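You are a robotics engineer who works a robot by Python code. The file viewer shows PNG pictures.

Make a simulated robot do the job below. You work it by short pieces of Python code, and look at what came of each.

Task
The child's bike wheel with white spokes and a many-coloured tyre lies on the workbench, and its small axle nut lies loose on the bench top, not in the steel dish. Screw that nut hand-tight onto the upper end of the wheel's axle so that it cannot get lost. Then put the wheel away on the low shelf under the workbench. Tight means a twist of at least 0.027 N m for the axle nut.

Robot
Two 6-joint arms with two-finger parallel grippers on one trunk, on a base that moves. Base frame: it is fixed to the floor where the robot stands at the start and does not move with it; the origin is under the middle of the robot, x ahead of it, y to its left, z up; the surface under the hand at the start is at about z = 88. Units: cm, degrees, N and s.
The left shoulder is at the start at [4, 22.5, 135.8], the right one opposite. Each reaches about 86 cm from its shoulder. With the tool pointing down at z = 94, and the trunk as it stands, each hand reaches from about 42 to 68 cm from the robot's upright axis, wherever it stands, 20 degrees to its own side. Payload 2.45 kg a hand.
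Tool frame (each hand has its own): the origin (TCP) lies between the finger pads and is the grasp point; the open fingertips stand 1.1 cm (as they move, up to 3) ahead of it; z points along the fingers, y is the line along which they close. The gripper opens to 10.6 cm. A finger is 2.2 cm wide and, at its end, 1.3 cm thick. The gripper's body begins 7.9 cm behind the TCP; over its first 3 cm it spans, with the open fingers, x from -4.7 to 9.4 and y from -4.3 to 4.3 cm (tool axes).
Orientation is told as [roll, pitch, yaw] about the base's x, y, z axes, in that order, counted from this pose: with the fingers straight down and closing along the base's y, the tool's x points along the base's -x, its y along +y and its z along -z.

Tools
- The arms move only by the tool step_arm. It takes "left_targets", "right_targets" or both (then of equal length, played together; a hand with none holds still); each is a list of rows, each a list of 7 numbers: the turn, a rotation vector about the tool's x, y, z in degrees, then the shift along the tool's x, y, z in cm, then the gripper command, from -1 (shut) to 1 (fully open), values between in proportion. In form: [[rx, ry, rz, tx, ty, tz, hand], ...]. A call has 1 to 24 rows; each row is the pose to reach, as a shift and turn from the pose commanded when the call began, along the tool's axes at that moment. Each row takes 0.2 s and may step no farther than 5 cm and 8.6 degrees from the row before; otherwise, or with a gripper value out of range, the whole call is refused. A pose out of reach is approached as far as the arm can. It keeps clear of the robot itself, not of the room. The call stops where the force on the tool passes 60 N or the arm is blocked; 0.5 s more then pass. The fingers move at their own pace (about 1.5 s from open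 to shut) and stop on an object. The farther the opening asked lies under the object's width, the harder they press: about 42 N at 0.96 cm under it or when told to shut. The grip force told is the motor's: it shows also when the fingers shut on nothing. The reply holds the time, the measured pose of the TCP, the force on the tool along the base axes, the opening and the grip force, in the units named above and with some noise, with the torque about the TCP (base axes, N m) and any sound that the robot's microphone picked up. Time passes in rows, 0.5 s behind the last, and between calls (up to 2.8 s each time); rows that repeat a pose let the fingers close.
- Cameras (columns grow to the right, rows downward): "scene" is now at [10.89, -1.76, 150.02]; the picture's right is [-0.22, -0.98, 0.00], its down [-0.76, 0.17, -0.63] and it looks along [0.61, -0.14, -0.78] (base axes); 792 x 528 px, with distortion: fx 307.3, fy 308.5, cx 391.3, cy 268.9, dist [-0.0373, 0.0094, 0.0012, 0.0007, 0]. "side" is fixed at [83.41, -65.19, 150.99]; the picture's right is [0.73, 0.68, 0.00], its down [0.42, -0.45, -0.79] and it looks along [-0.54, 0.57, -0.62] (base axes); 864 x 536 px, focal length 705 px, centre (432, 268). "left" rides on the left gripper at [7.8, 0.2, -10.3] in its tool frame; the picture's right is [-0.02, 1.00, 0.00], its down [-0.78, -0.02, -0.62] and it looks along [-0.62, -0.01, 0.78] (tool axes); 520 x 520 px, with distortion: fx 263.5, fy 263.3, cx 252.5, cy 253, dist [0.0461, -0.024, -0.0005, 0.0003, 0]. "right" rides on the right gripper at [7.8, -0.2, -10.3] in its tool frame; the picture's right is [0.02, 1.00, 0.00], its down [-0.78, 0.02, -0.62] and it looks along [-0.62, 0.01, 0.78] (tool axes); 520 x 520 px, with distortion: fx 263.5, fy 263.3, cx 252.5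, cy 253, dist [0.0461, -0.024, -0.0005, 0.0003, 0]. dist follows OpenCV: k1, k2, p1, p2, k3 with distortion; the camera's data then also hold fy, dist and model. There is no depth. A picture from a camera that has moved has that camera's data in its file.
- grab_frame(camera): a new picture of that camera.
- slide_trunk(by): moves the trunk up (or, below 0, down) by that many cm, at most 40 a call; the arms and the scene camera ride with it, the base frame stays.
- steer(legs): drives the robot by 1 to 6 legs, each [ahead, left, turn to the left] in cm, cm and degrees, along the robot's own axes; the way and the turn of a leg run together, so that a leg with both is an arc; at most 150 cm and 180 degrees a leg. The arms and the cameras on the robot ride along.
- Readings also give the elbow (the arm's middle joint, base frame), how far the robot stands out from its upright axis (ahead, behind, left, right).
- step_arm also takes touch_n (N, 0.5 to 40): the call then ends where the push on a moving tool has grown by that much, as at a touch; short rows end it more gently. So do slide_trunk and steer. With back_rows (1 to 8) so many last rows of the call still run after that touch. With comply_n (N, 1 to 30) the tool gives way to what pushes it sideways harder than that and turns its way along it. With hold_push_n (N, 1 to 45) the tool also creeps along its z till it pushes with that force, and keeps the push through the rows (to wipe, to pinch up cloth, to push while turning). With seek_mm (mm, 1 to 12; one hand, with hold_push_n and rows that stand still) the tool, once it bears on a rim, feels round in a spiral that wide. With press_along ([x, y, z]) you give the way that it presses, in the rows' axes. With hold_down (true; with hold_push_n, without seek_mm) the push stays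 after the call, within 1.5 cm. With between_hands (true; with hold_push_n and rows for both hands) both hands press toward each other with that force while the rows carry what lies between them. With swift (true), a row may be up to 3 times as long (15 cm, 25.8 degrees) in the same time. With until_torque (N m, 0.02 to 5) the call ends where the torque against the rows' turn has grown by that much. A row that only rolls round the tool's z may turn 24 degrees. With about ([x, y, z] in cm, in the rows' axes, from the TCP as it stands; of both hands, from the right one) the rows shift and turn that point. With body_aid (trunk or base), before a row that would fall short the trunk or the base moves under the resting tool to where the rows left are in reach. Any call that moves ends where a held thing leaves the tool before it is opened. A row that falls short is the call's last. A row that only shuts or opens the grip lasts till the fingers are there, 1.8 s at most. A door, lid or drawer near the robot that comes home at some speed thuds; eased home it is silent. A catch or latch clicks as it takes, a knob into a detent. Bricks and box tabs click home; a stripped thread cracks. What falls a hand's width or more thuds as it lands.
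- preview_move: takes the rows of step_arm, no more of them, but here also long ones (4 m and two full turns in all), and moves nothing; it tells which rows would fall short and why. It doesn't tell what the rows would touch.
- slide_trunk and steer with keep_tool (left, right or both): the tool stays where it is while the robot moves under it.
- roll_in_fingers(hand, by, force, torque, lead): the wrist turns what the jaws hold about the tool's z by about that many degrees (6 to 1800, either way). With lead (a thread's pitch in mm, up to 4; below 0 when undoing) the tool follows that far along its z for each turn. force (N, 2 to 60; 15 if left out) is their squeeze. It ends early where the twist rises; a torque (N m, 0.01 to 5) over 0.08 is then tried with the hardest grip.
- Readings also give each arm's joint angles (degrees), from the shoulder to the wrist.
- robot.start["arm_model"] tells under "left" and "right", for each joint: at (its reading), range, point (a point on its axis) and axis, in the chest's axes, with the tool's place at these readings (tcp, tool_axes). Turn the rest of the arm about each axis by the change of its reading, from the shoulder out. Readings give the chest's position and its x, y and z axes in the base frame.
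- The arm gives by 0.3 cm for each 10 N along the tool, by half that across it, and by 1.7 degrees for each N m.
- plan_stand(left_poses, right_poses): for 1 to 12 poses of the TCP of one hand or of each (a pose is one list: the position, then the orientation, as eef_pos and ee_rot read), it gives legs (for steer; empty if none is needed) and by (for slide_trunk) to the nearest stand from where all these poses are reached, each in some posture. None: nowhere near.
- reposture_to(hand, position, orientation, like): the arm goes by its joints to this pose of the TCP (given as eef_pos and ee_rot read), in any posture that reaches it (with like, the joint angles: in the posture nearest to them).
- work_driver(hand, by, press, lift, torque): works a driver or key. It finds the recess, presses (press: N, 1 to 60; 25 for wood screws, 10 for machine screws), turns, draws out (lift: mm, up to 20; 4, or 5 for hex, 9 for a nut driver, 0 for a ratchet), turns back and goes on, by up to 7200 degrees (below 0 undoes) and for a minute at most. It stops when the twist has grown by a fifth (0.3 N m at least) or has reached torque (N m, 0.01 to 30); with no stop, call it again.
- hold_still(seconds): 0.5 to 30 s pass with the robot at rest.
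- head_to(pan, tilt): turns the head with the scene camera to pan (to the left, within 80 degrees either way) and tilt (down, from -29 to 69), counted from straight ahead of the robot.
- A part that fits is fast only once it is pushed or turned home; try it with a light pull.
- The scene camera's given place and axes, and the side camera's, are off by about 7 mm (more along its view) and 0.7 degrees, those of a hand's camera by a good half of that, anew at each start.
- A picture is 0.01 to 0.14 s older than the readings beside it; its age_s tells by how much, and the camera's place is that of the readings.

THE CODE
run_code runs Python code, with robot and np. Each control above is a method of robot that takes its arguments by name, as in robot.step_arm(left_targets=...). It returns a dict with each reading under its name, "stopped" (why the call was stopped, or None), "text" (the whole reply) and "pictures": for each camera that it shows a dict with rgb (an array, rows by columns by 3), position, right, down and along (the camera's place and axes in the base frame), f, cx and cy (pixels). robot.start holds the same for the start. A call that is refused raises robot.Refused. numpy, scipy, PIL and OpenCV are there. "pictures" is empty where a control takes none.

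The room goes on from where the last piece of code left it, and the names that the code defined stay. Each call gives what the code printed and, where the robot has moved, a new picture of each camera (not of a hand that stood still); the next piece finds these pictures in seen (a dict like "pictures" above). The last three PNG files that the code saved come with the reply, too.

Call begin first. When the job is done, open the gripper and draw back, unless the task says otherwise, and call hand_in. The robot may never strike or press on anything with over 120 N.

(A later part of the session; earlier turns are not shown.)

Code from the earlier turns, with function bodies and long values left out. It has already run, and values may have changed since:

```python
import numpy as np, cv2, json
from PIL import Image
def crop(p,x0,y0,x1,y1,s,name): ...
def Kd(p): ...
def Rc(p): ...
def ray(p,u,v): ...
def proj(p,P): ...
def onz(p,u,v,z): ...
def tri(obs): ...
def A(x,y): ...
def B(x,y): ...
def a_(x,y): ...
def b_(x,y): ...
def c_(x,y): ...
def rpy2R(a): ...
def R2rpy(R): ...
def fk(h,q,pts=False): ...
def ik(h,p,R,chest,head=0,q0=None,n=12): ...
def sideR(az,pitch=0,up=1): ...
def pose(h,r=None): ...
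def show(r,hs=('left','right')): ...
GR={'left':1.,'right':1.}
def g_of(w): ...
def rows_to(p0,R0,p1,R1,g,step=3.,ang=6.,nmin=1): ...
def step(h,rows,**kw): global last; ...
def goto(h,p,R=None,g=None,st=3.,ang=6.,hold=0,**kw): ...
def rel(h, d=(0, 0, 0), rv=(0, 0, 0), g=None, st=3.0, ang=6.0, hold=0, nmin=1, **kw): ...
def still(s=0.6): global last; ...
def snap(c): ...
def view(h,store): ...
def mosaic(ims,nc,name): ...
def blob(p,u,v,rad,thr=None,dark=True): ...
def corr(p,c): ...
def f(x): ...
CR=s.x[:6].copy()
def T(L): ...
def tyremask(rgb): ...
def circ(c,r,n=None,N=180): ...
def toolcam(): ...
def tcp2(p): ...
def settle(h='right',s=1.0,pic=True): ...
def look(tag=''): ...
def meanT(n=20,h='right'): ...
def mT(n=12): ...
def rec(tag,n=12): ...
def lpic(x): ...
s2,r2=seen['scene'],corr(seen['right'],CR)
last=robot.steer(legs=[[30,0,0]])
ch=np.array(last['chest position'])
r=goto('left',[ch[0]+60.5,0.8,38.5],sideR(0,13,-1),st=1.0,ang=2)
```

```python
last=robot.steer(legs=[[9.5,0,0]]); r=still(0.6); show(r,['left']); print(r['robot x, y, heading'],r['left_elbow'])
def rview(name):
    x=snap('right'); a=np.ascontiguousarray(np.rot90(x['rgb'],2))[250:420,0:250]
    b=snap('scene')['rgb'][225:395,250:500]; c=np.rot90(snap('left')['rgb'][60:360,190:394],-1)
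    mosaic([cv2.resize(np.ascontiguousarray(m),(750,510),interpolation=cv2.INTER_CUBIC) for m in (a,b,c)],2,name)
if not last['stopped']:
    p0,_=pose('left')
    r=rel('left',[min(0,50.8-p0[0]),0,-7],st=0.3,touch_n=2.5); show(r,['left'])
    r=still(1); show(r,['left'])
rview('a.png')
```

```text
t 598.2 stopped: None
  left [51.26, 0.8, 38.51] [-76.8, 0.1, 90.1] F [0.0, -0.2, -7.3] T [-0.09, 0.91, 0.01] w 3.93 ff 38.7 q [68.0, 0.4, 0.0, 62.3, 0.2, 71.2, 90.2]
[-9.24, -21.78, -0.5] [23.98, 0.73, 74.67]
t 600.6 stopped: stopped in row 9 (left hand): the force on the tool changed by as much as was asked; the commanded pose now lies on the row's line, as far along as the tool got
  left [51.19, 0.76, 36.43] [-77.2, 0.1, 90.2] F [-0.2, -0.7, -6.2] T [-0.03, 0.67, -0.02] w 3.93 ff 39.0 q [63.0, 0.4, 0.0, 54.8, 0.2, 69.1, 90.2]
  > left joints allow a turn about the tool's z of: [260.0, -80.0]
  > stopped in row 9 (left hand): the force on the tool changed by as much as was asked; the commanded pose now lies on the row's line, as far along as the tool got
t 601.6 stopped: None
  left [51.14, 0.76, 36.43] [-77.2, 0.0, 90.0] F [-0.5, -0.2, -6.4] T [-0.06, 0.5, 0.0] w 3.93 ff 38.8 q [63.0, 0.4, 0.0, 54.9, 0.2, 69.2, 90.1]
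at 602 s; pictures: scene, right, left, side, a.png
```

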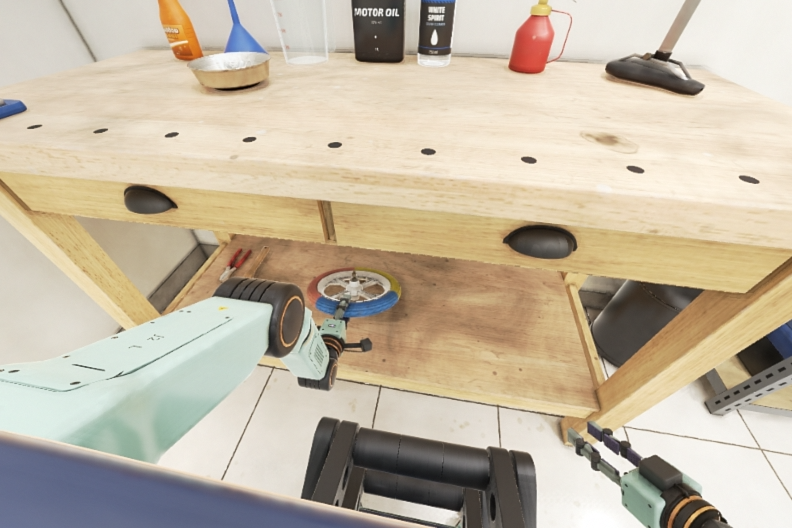

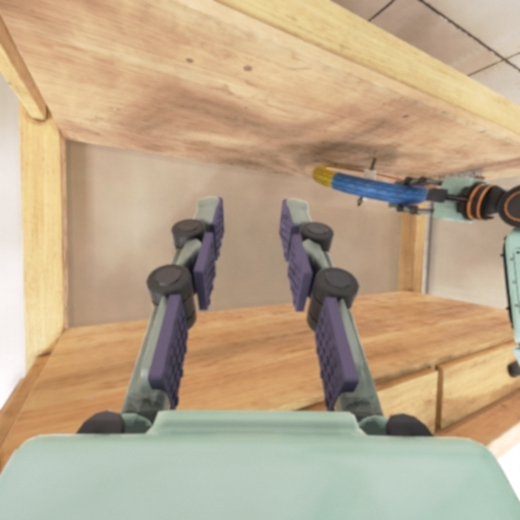

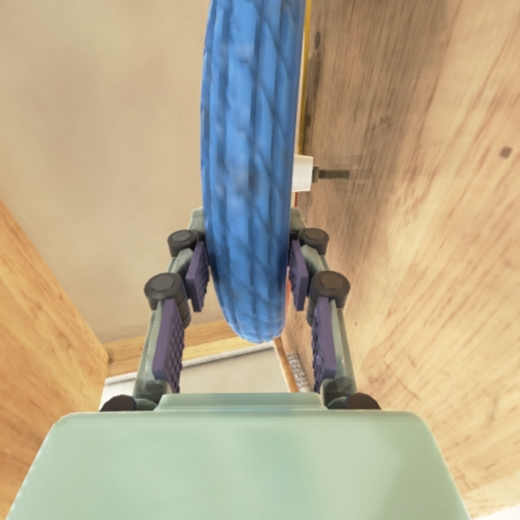

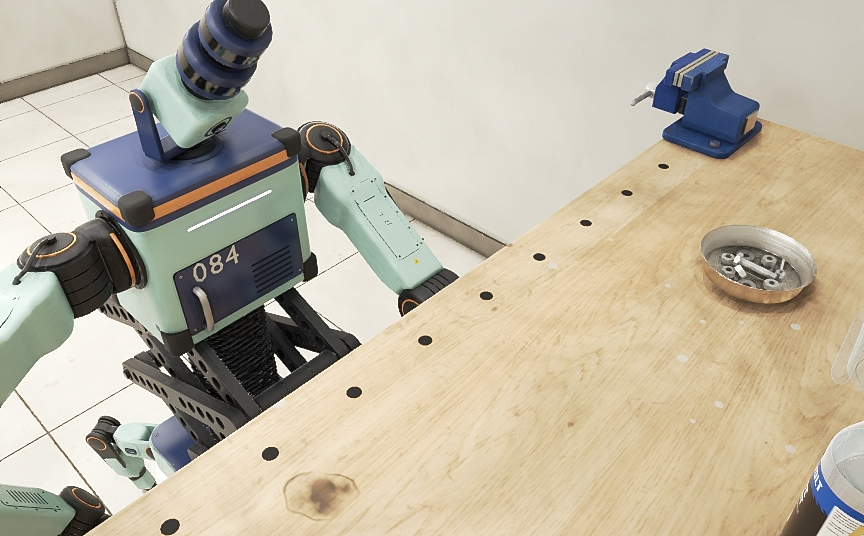

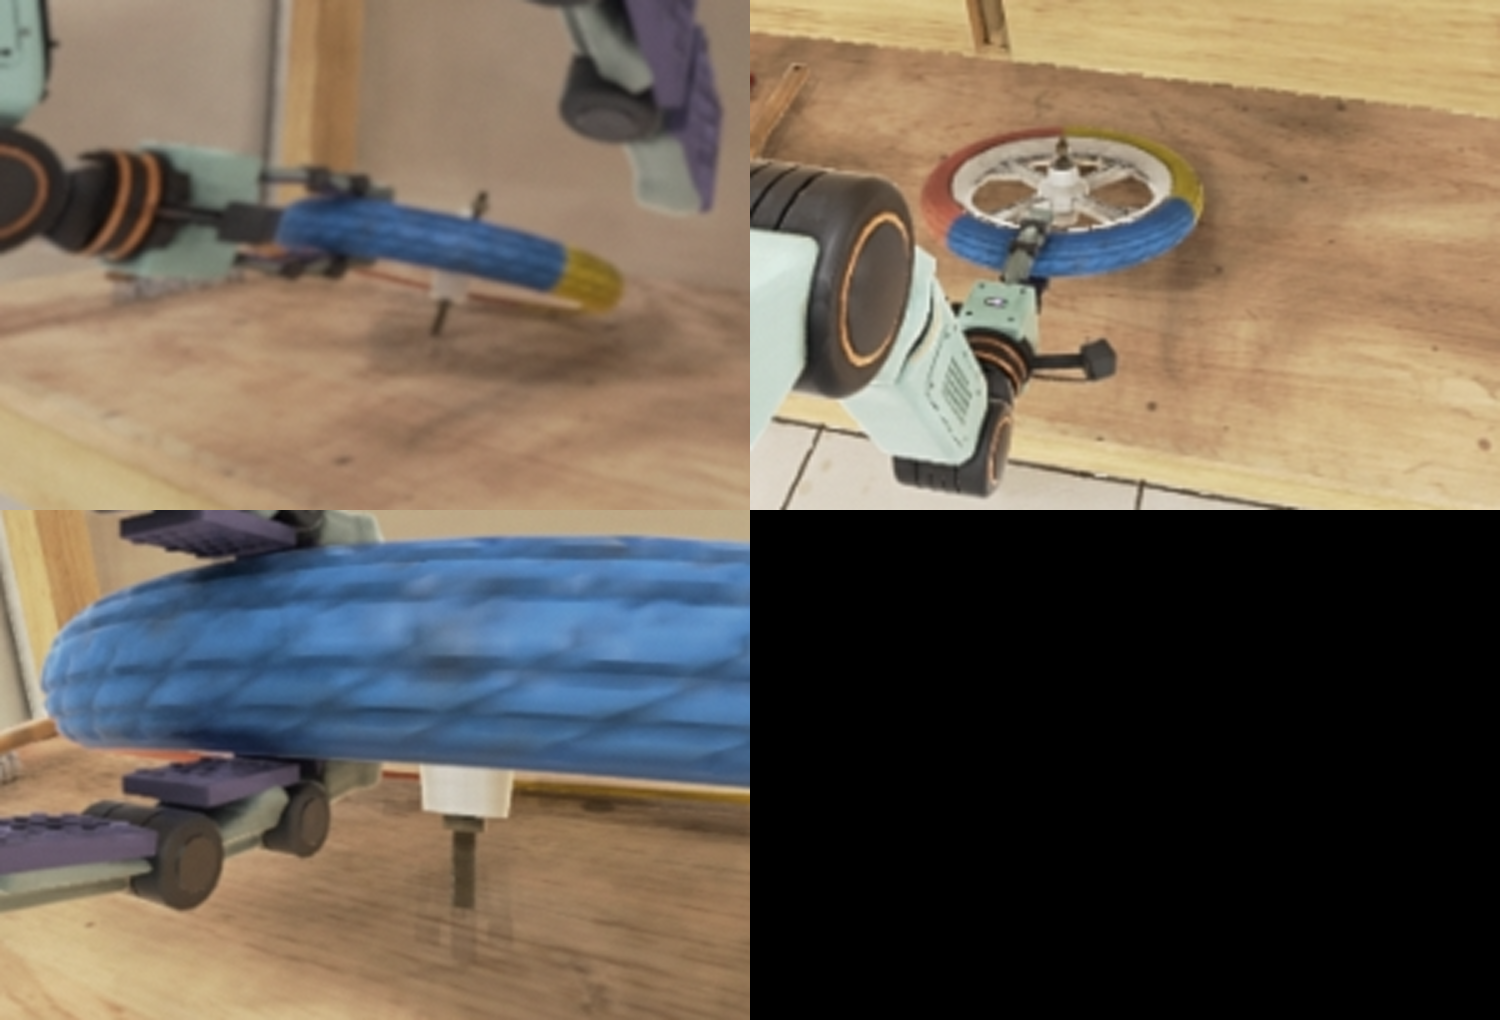

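```python
for k in range(9):
    r=rel('left',[-0.13,0,-0.35],nmin=2); r=still(0.8)
    print(r['left_eef_pos'],r['left_ee_rot'],r['left_wrist_force'],r['left_ft_torque'],r['left_width'],r['stopped'])
    if r['left_wrist_force'][2]>-1.5: break
rview('a.png')
```

```text
[50.86, 0.68, 36.21] [-77.8, 0.1, 90.1] [0.0, 0.1, -5.6] [-0.07, 0.21, 0.0] 3.93 None
[50.78, 0.62, 35.74] [-78.3, -0.1, 90.3] [0.6, 1.1, -3.8] [-0.01, -0.01, 0.05] 3.93 None
[50.57, 0.78, 35.57] [-78.5, 0.0, 90.1] [2.2, -0.4, -5.2] [-0.05, -0.2, -0.02] 3.95 None
[50.37, 0.66, 35.15] [-78.6, -0.1, 90.1] [2.5, -0.5, -4.3] [-0.05, -0.29, -0.02] 3.99 None
[50.37, 0.64, 34.9] [-78.6, 0.0, 90.2] [2.4, 0.6, -4.8] [-0.06, -0.23, -0.03] 3.99 None
[50.12, 0.71, 34.59] [-78.0, -0.3, 90.3] [1.1, 0.1, -0.1] [0.04, 0.04, 0.02] 4.08 None
at 611 s; pictures: scene, left, side, a.png
```

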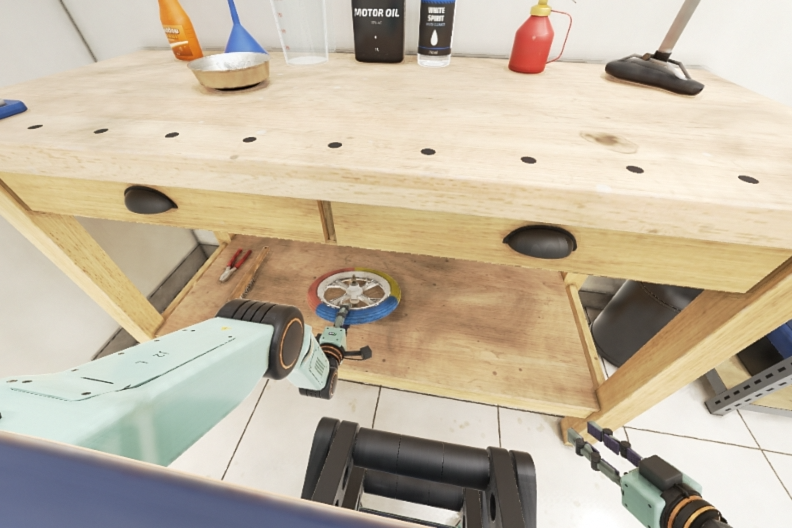

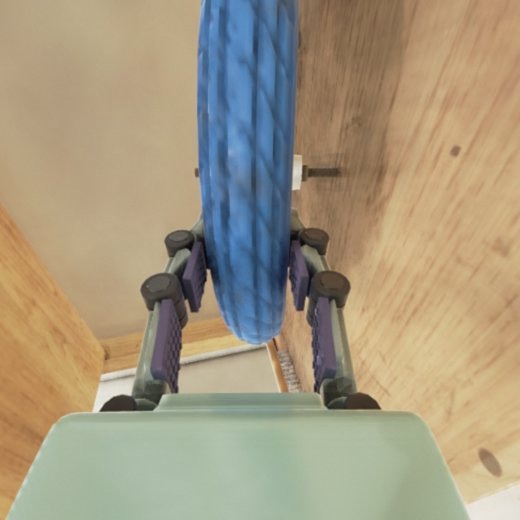

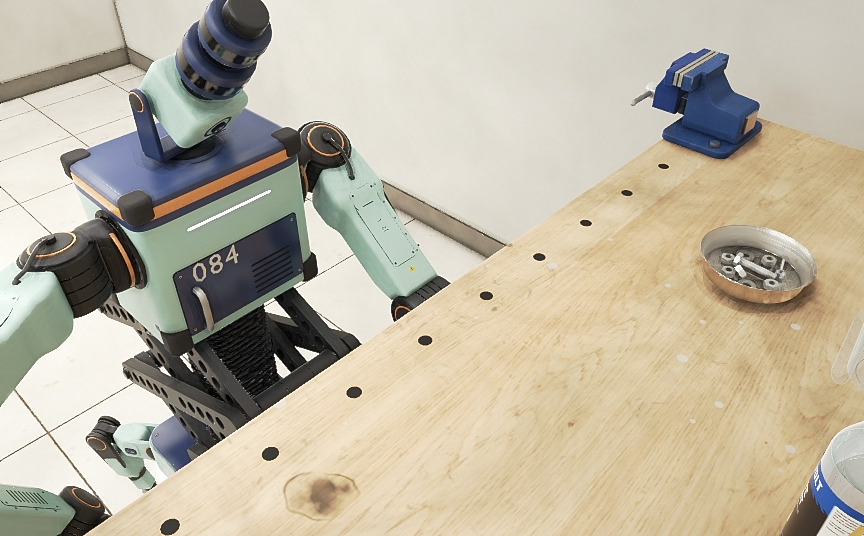

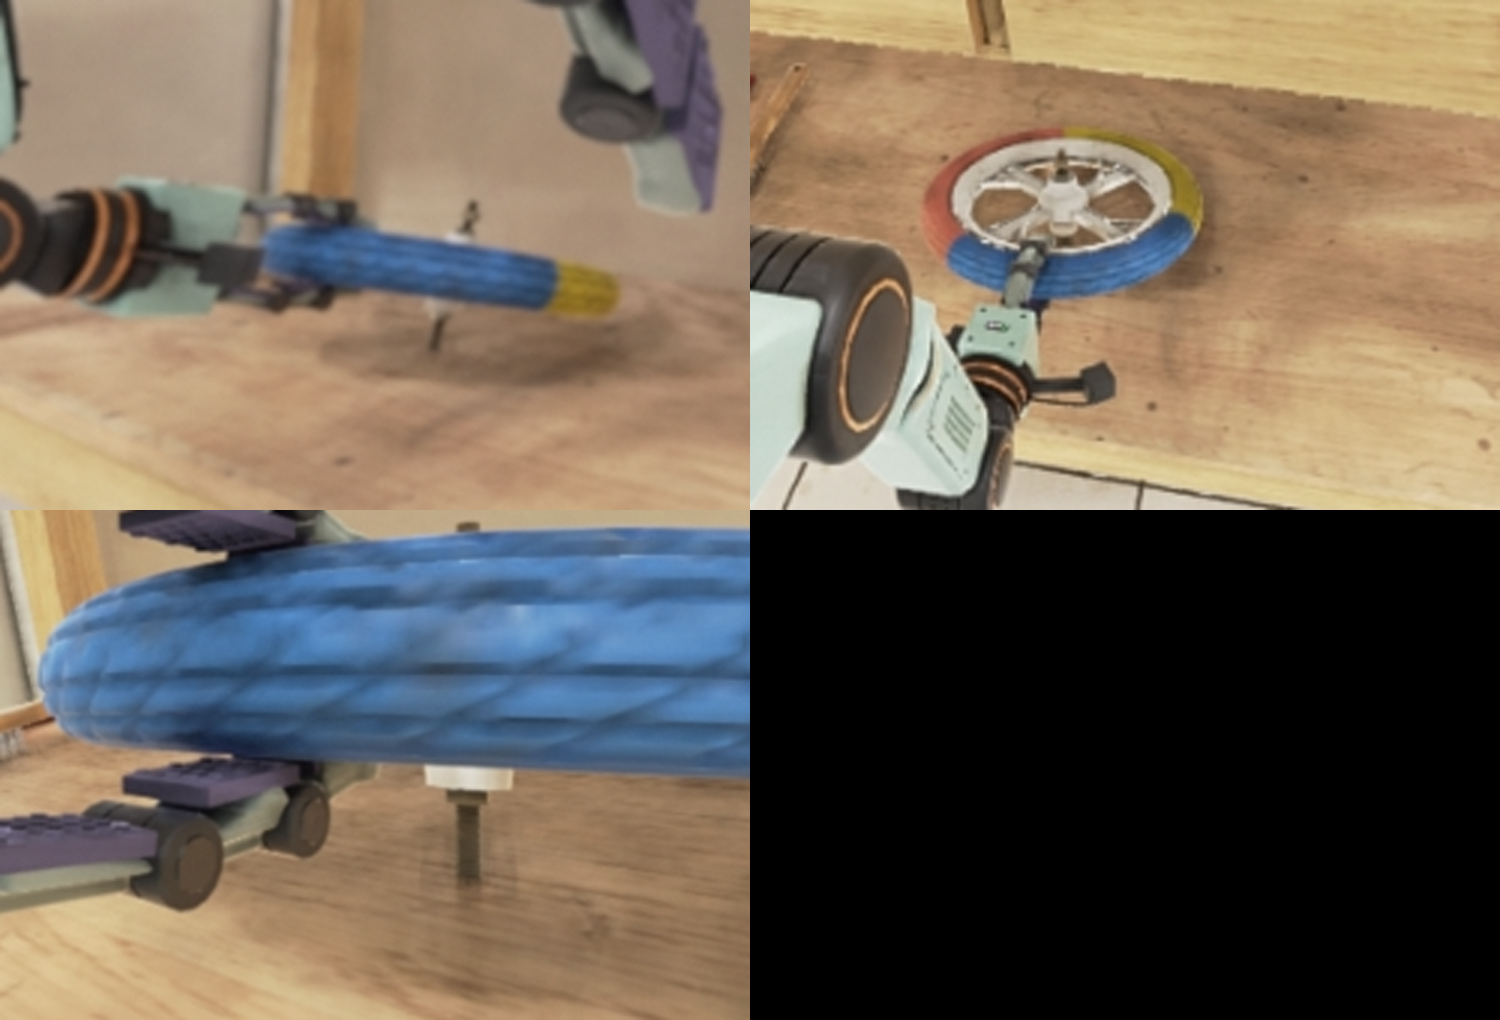

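```python
r=step('left',[[0,0,0,0,0,0,g_of(w)] for w in (2.8,3.4,3.9,4.3,4.7,5.2,5.8,6.5,7.2,7.2,7.2)]); show(r,['left'])
rview('a.png'); r=still(3); show(r,['left']); rview('b.png')
```

```text
t 615.6 stopped: None
  left [50.11, 0.78, 34.56] [-77.1, 0.0, 90.1] F [0.2, 0.7, -0.3] T [0.0, 0.0, -0.01] w 7.2 ff 0.1 q [58.4, 0.3, 0.0, 49.3, 0.2, 68.0, 90.2]
  > left joints allow a turn about the tool's z of: [260.0, -80.0]
t 618.6 stopped: None
  left [50.06, 0.76, 34.58] [-77.1, 0.0, 90.1] F [0.1, 0.3, 0.4] T [0.0, 0.03, 0.05] w 7.2 ff 0.0 q [58.5, 0.3, 0.0, 49.5, 0.3, 68.1, 90.1]
at 619 s; pictures: scene, left, side, a.png, b.png
```

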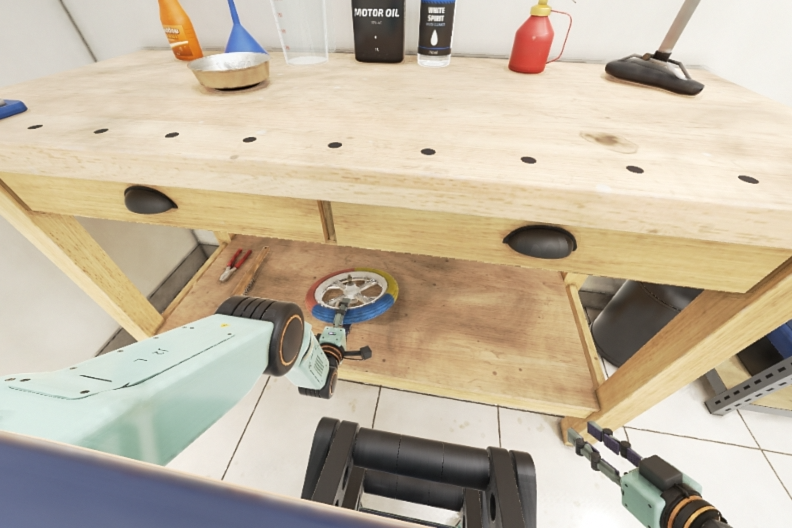

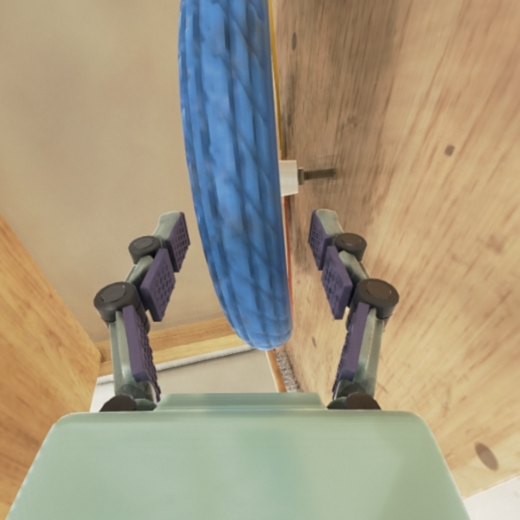

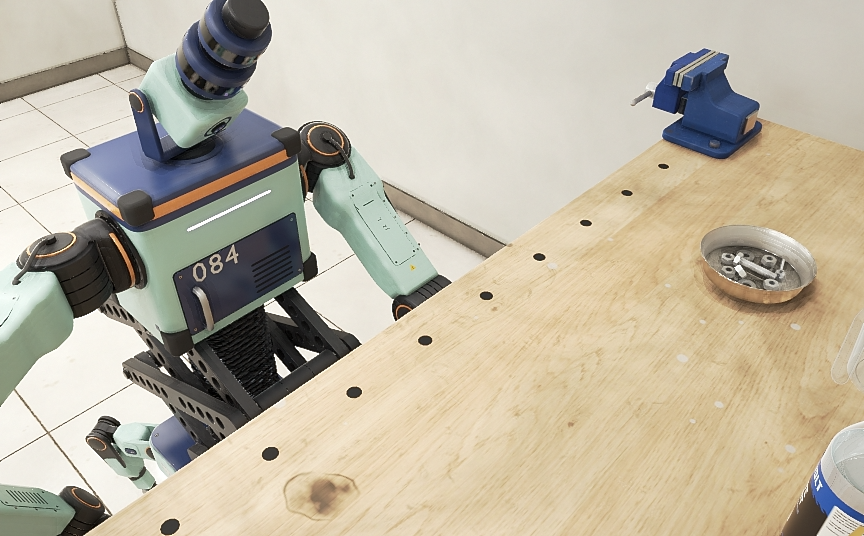

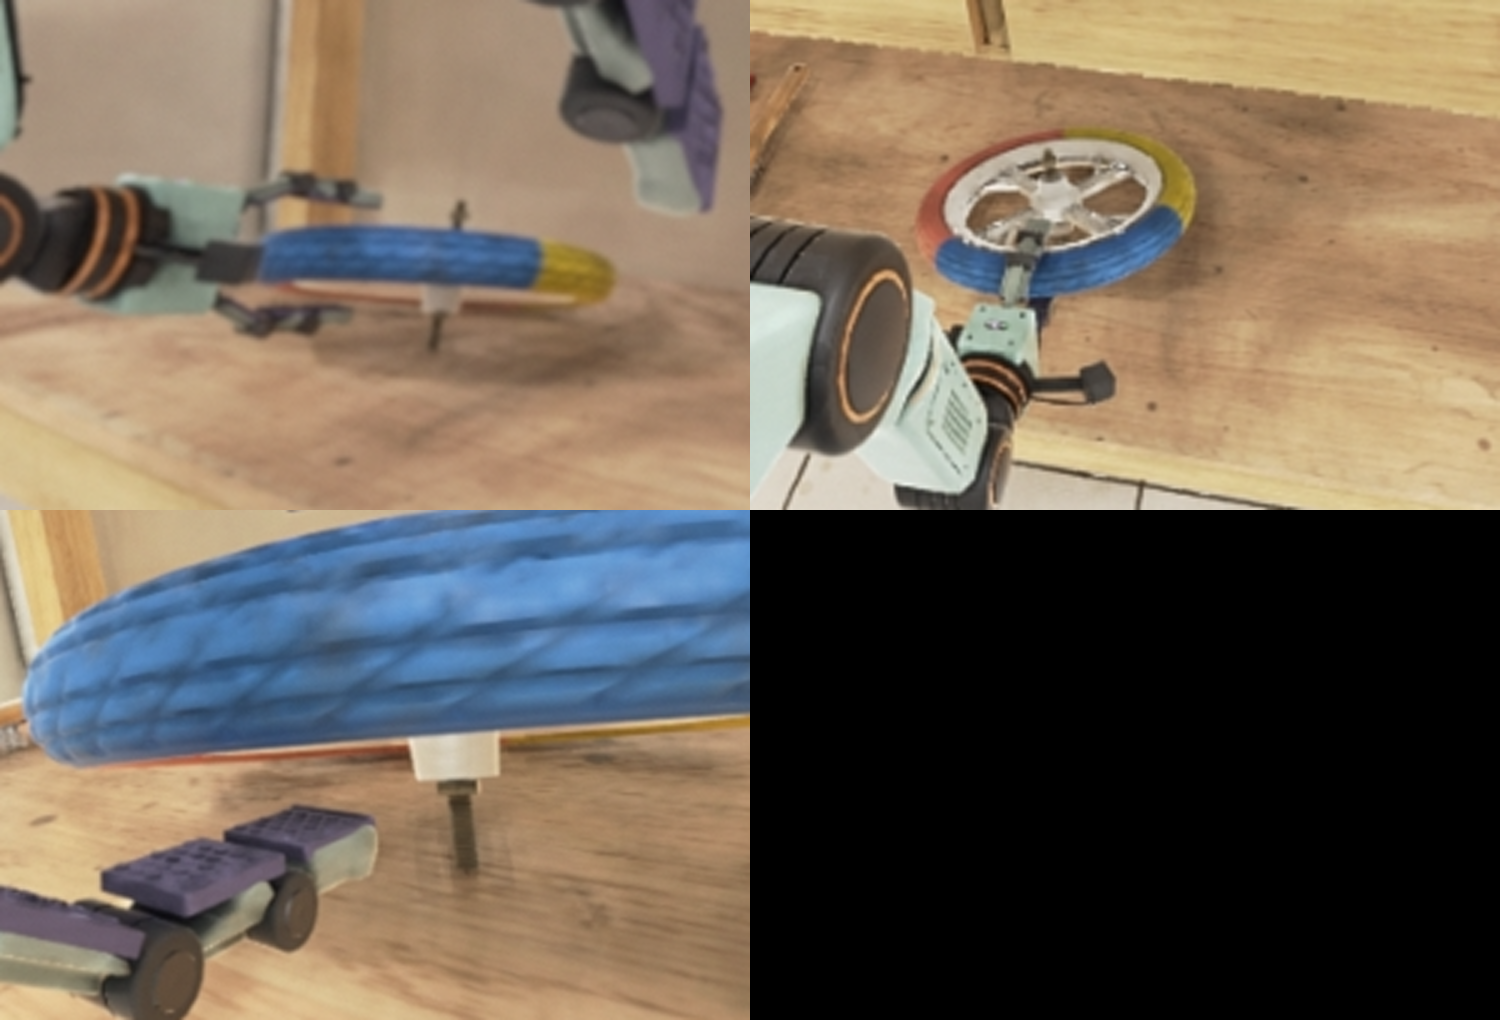

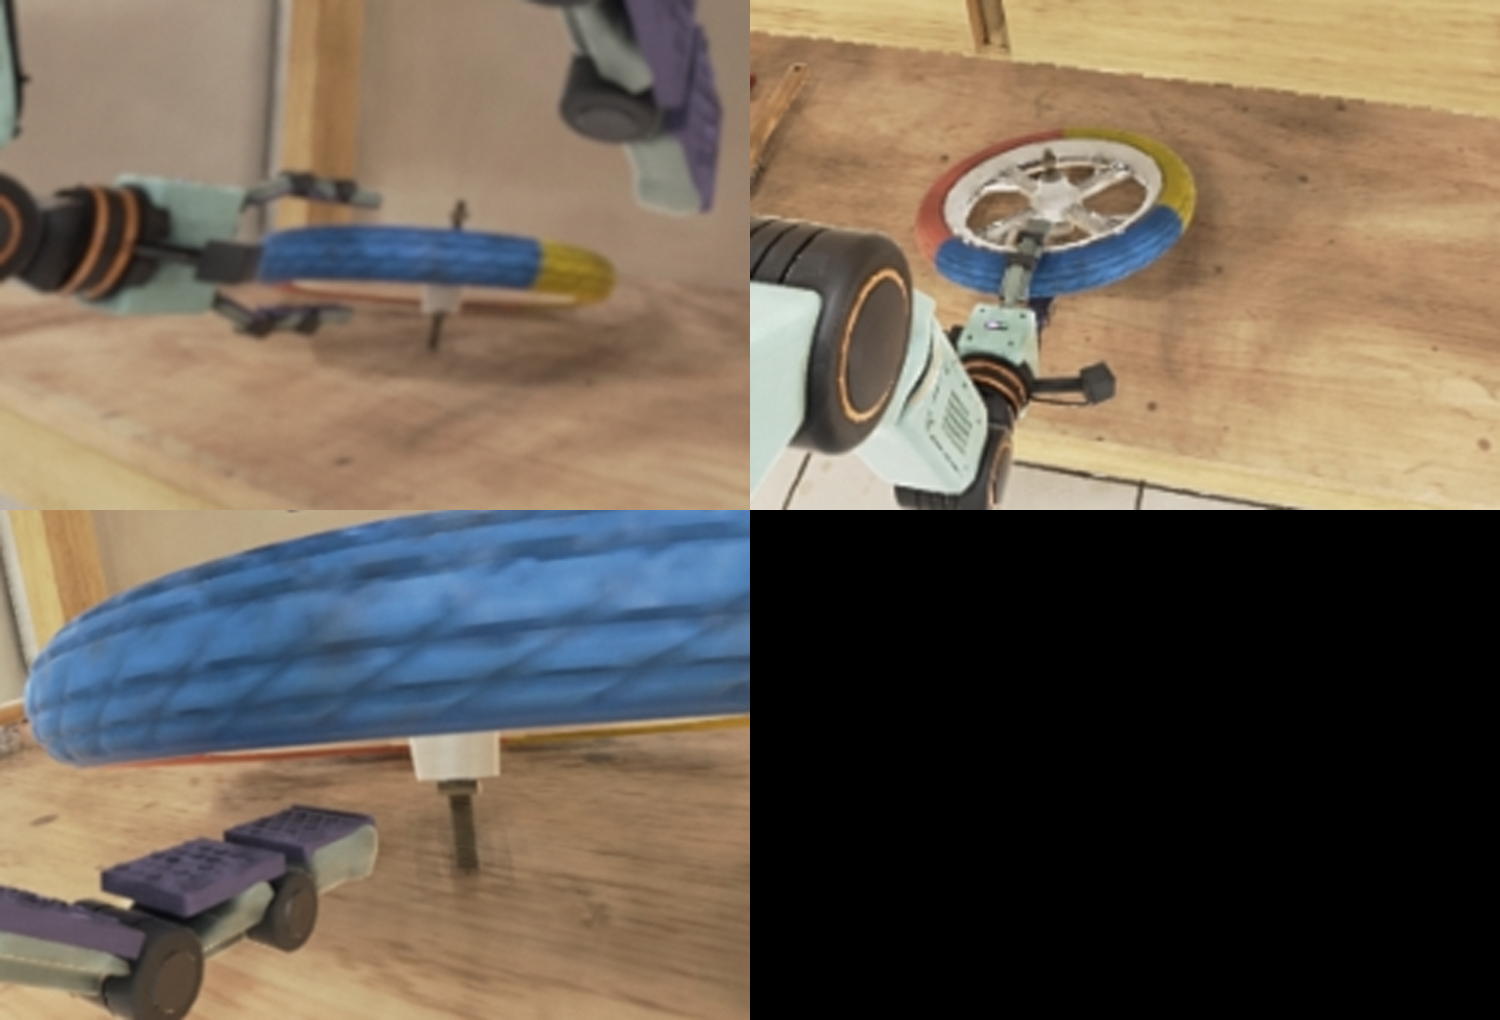

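```python
g=GR['left']
r=step('left',[[0,0,0,0,0,-0.8*i,g] for i in range(1,13)],touch_n=3); show(r,['left']); print(r['left_elbow'])
if not r['stopped']:
    last=robot.steer(legs=[[-5,0,0]])
    r=goto('left',[42,3,45],sideR(12,30,-1),g=1.,st=1.2,ang=3); show(r,['left']); print(r['left_elbow'])
r=still(1); x=snap('left'); rview('a.png')
u,v=proj(x,[63,2,35]); print(u,v); u,v=int(u),int(v)
Image.fromarray(np.ascontiguousarray(np.rot90(x['rgb'][max(0,v-60):v+60,u-60:u+60],-1))).resize((960,960),Image.BICUBIC).save('b.png')
```

```text
t 623.0 stopped: None
  left [40.82, 0.68, 36.61] [-77.1, 0.0, 90.1] F [0.3, 0.2, 0.9] T [-0.01, -0.01, 0.02] w 7.2 ff 0.1 q [64.6, 0.2, 0.0, 76.0, 0.3, 88.5, 90.2]
  > left joints allow a turn about the tool's z of: [260.0, -80.0]
[22.94, 0.49, 73.03]
t 627.6 stopped: None
  left [41.83, 3.1, 44.96] [-59.9, 0.2, 101.9] F [0.3, -0.9, 0.0] T [-0.01, 0.01, -0.02] w 10.61 ff 0.0 q [91.7, -1.7, 0.0, 95.4, 13.4, 63.6, 91.3]
  > left joints allow a turn about the tool's z of: [260.0, -80.0]
[22.42, -0.43, 87.42]
236.00793359242024 67.7876590798054
at 629 s; pictures: scene, right, left, side, a.png, b.png
```

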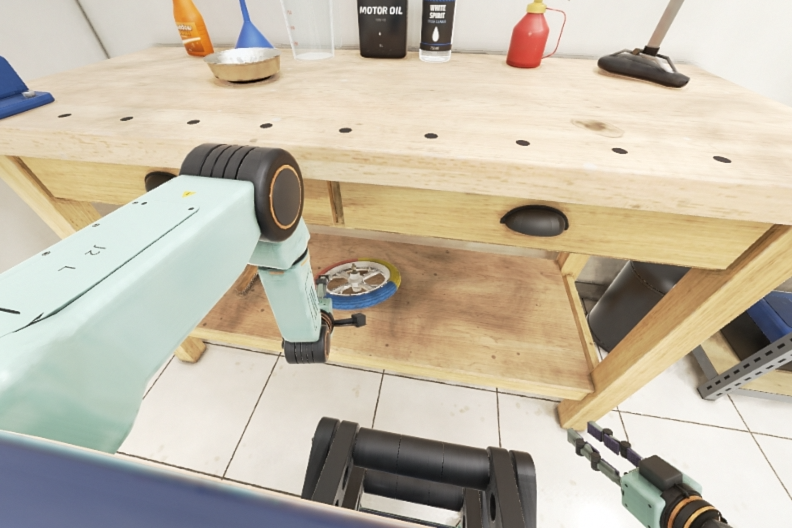

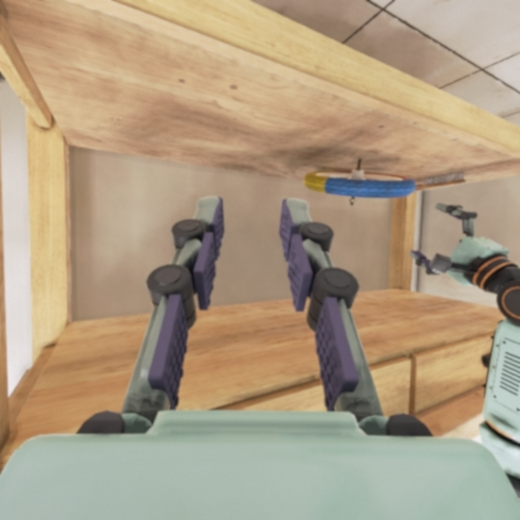

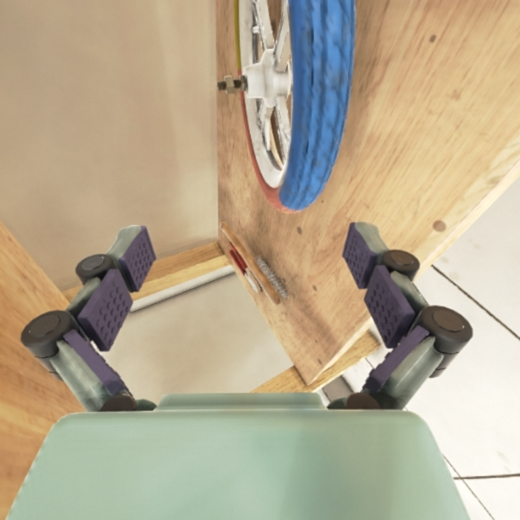

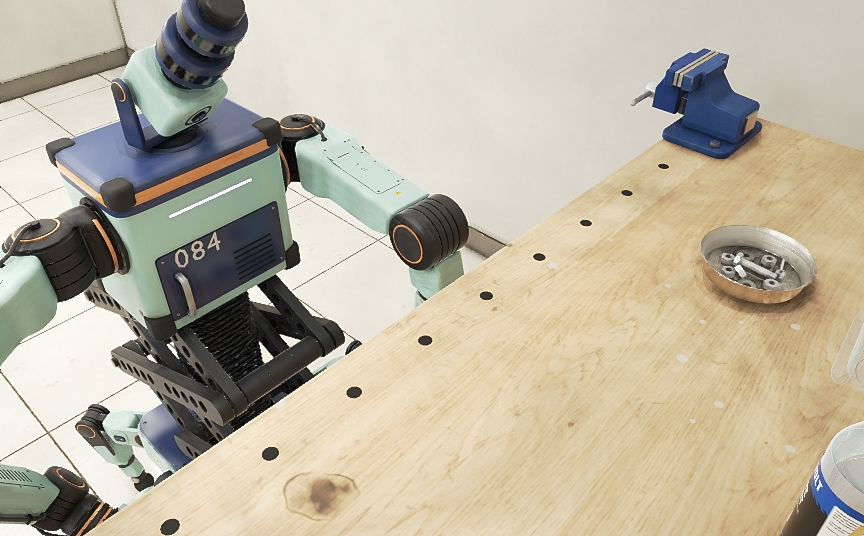

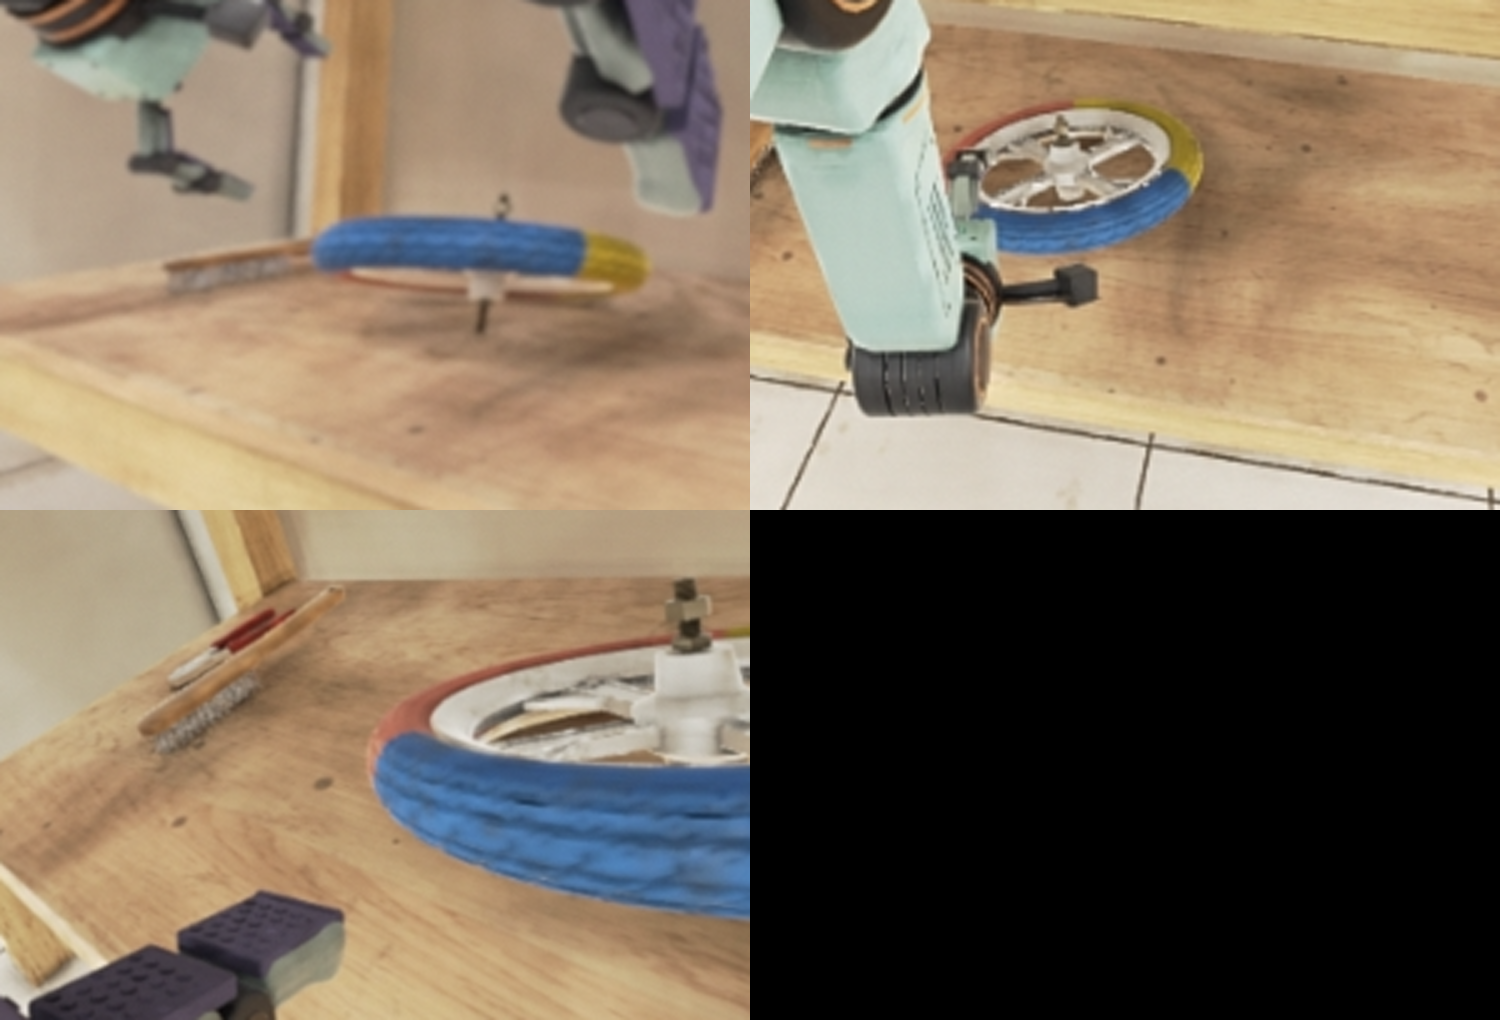

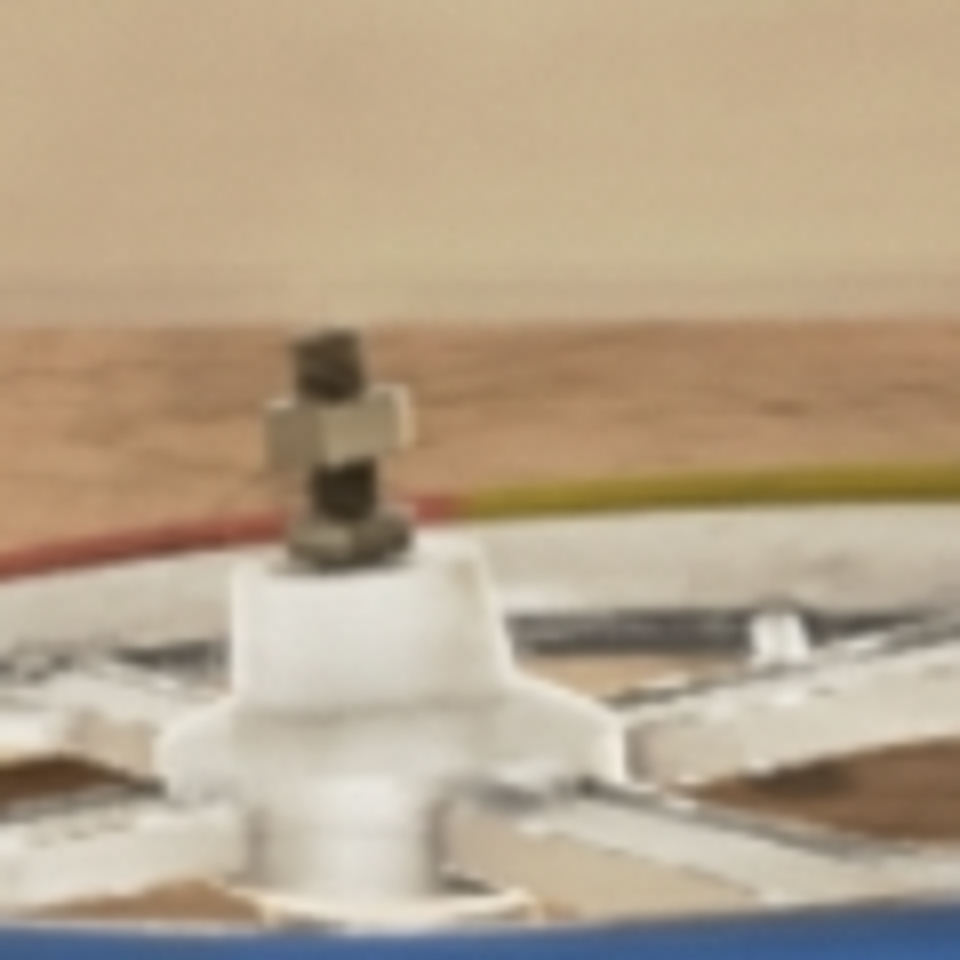

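```python
last=robot.steer(legs=[[-32,0,0]]); print(last['stopped'])
step('right',[[0,0,0,0,0,0,1.]]*6)
last=robot.slide_trunk(by=20); last=robot.head_to(pan=12,tilt=40)
r=still(3); show(r)
```

```text
None
t 643.1 stopped: None
  left [10.32, 3.62, 64.97] [-60.0, 0.2, 102.3] F [-0.5, -0.1, -0.1] T [-0.02, -0.01, 0.01] w 10.61 ff 0.0 q [91.8, -1.8, 0.0, 95.5, 13.5, 63.6, 91.3]
  right [-13.36, -51.47, 67.49] [-0.1, -55.0, 25.5] F [0.0, -0.5, 0.3] T [-0.02, -0.02, 0.0] w 10.56 ff 0.1 q [96.0, 59.1, 0.0, 124.4, -62.0, 59.4, -37.7]
at 643 s; pictures: scene, right, left, side
```

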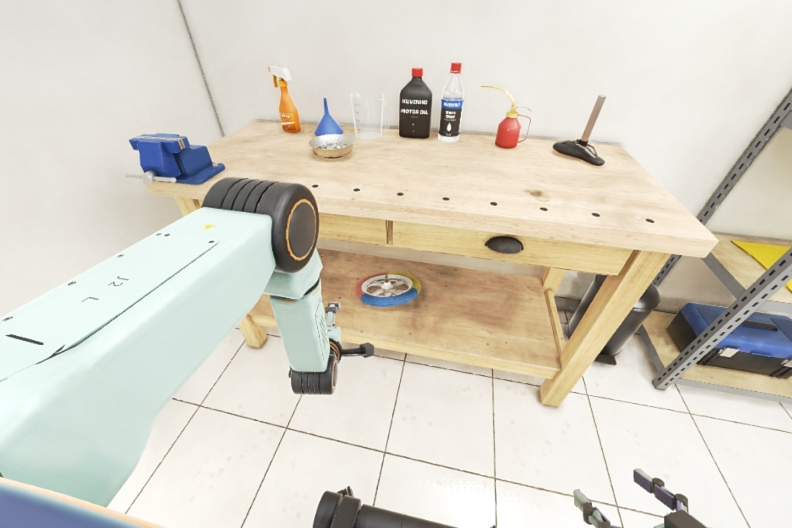

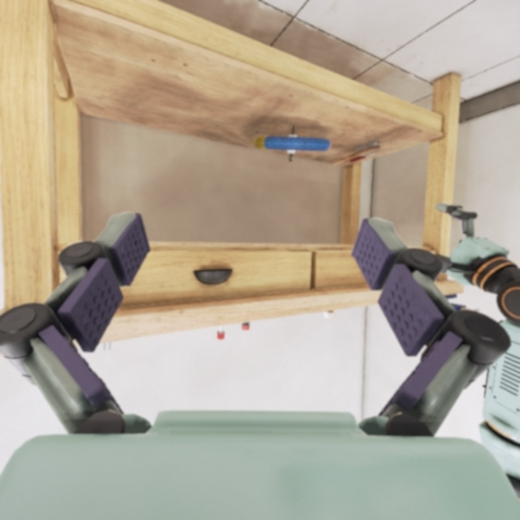

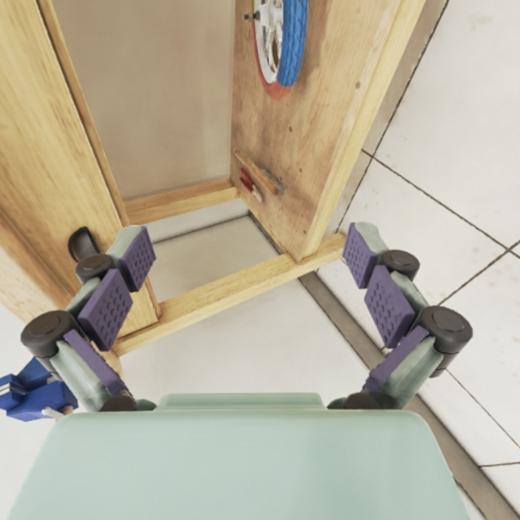

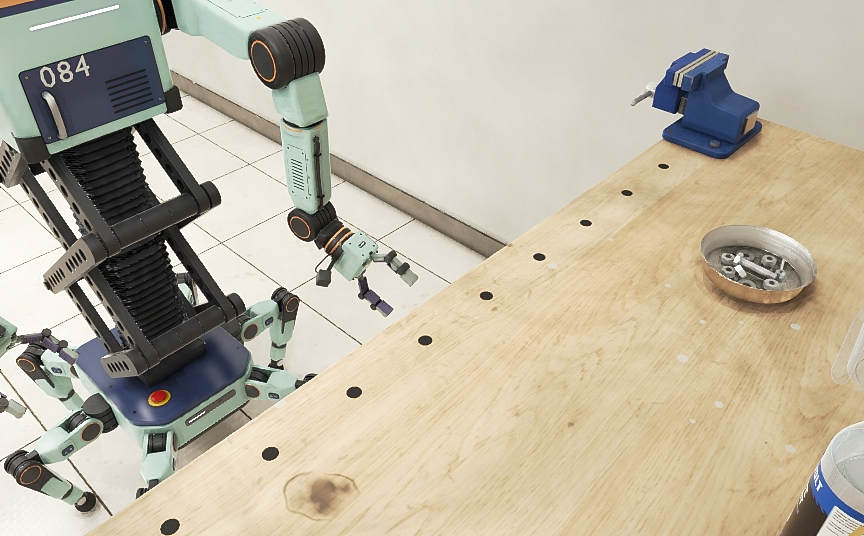

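Request:
hand_in()

```text
Handed in.
```

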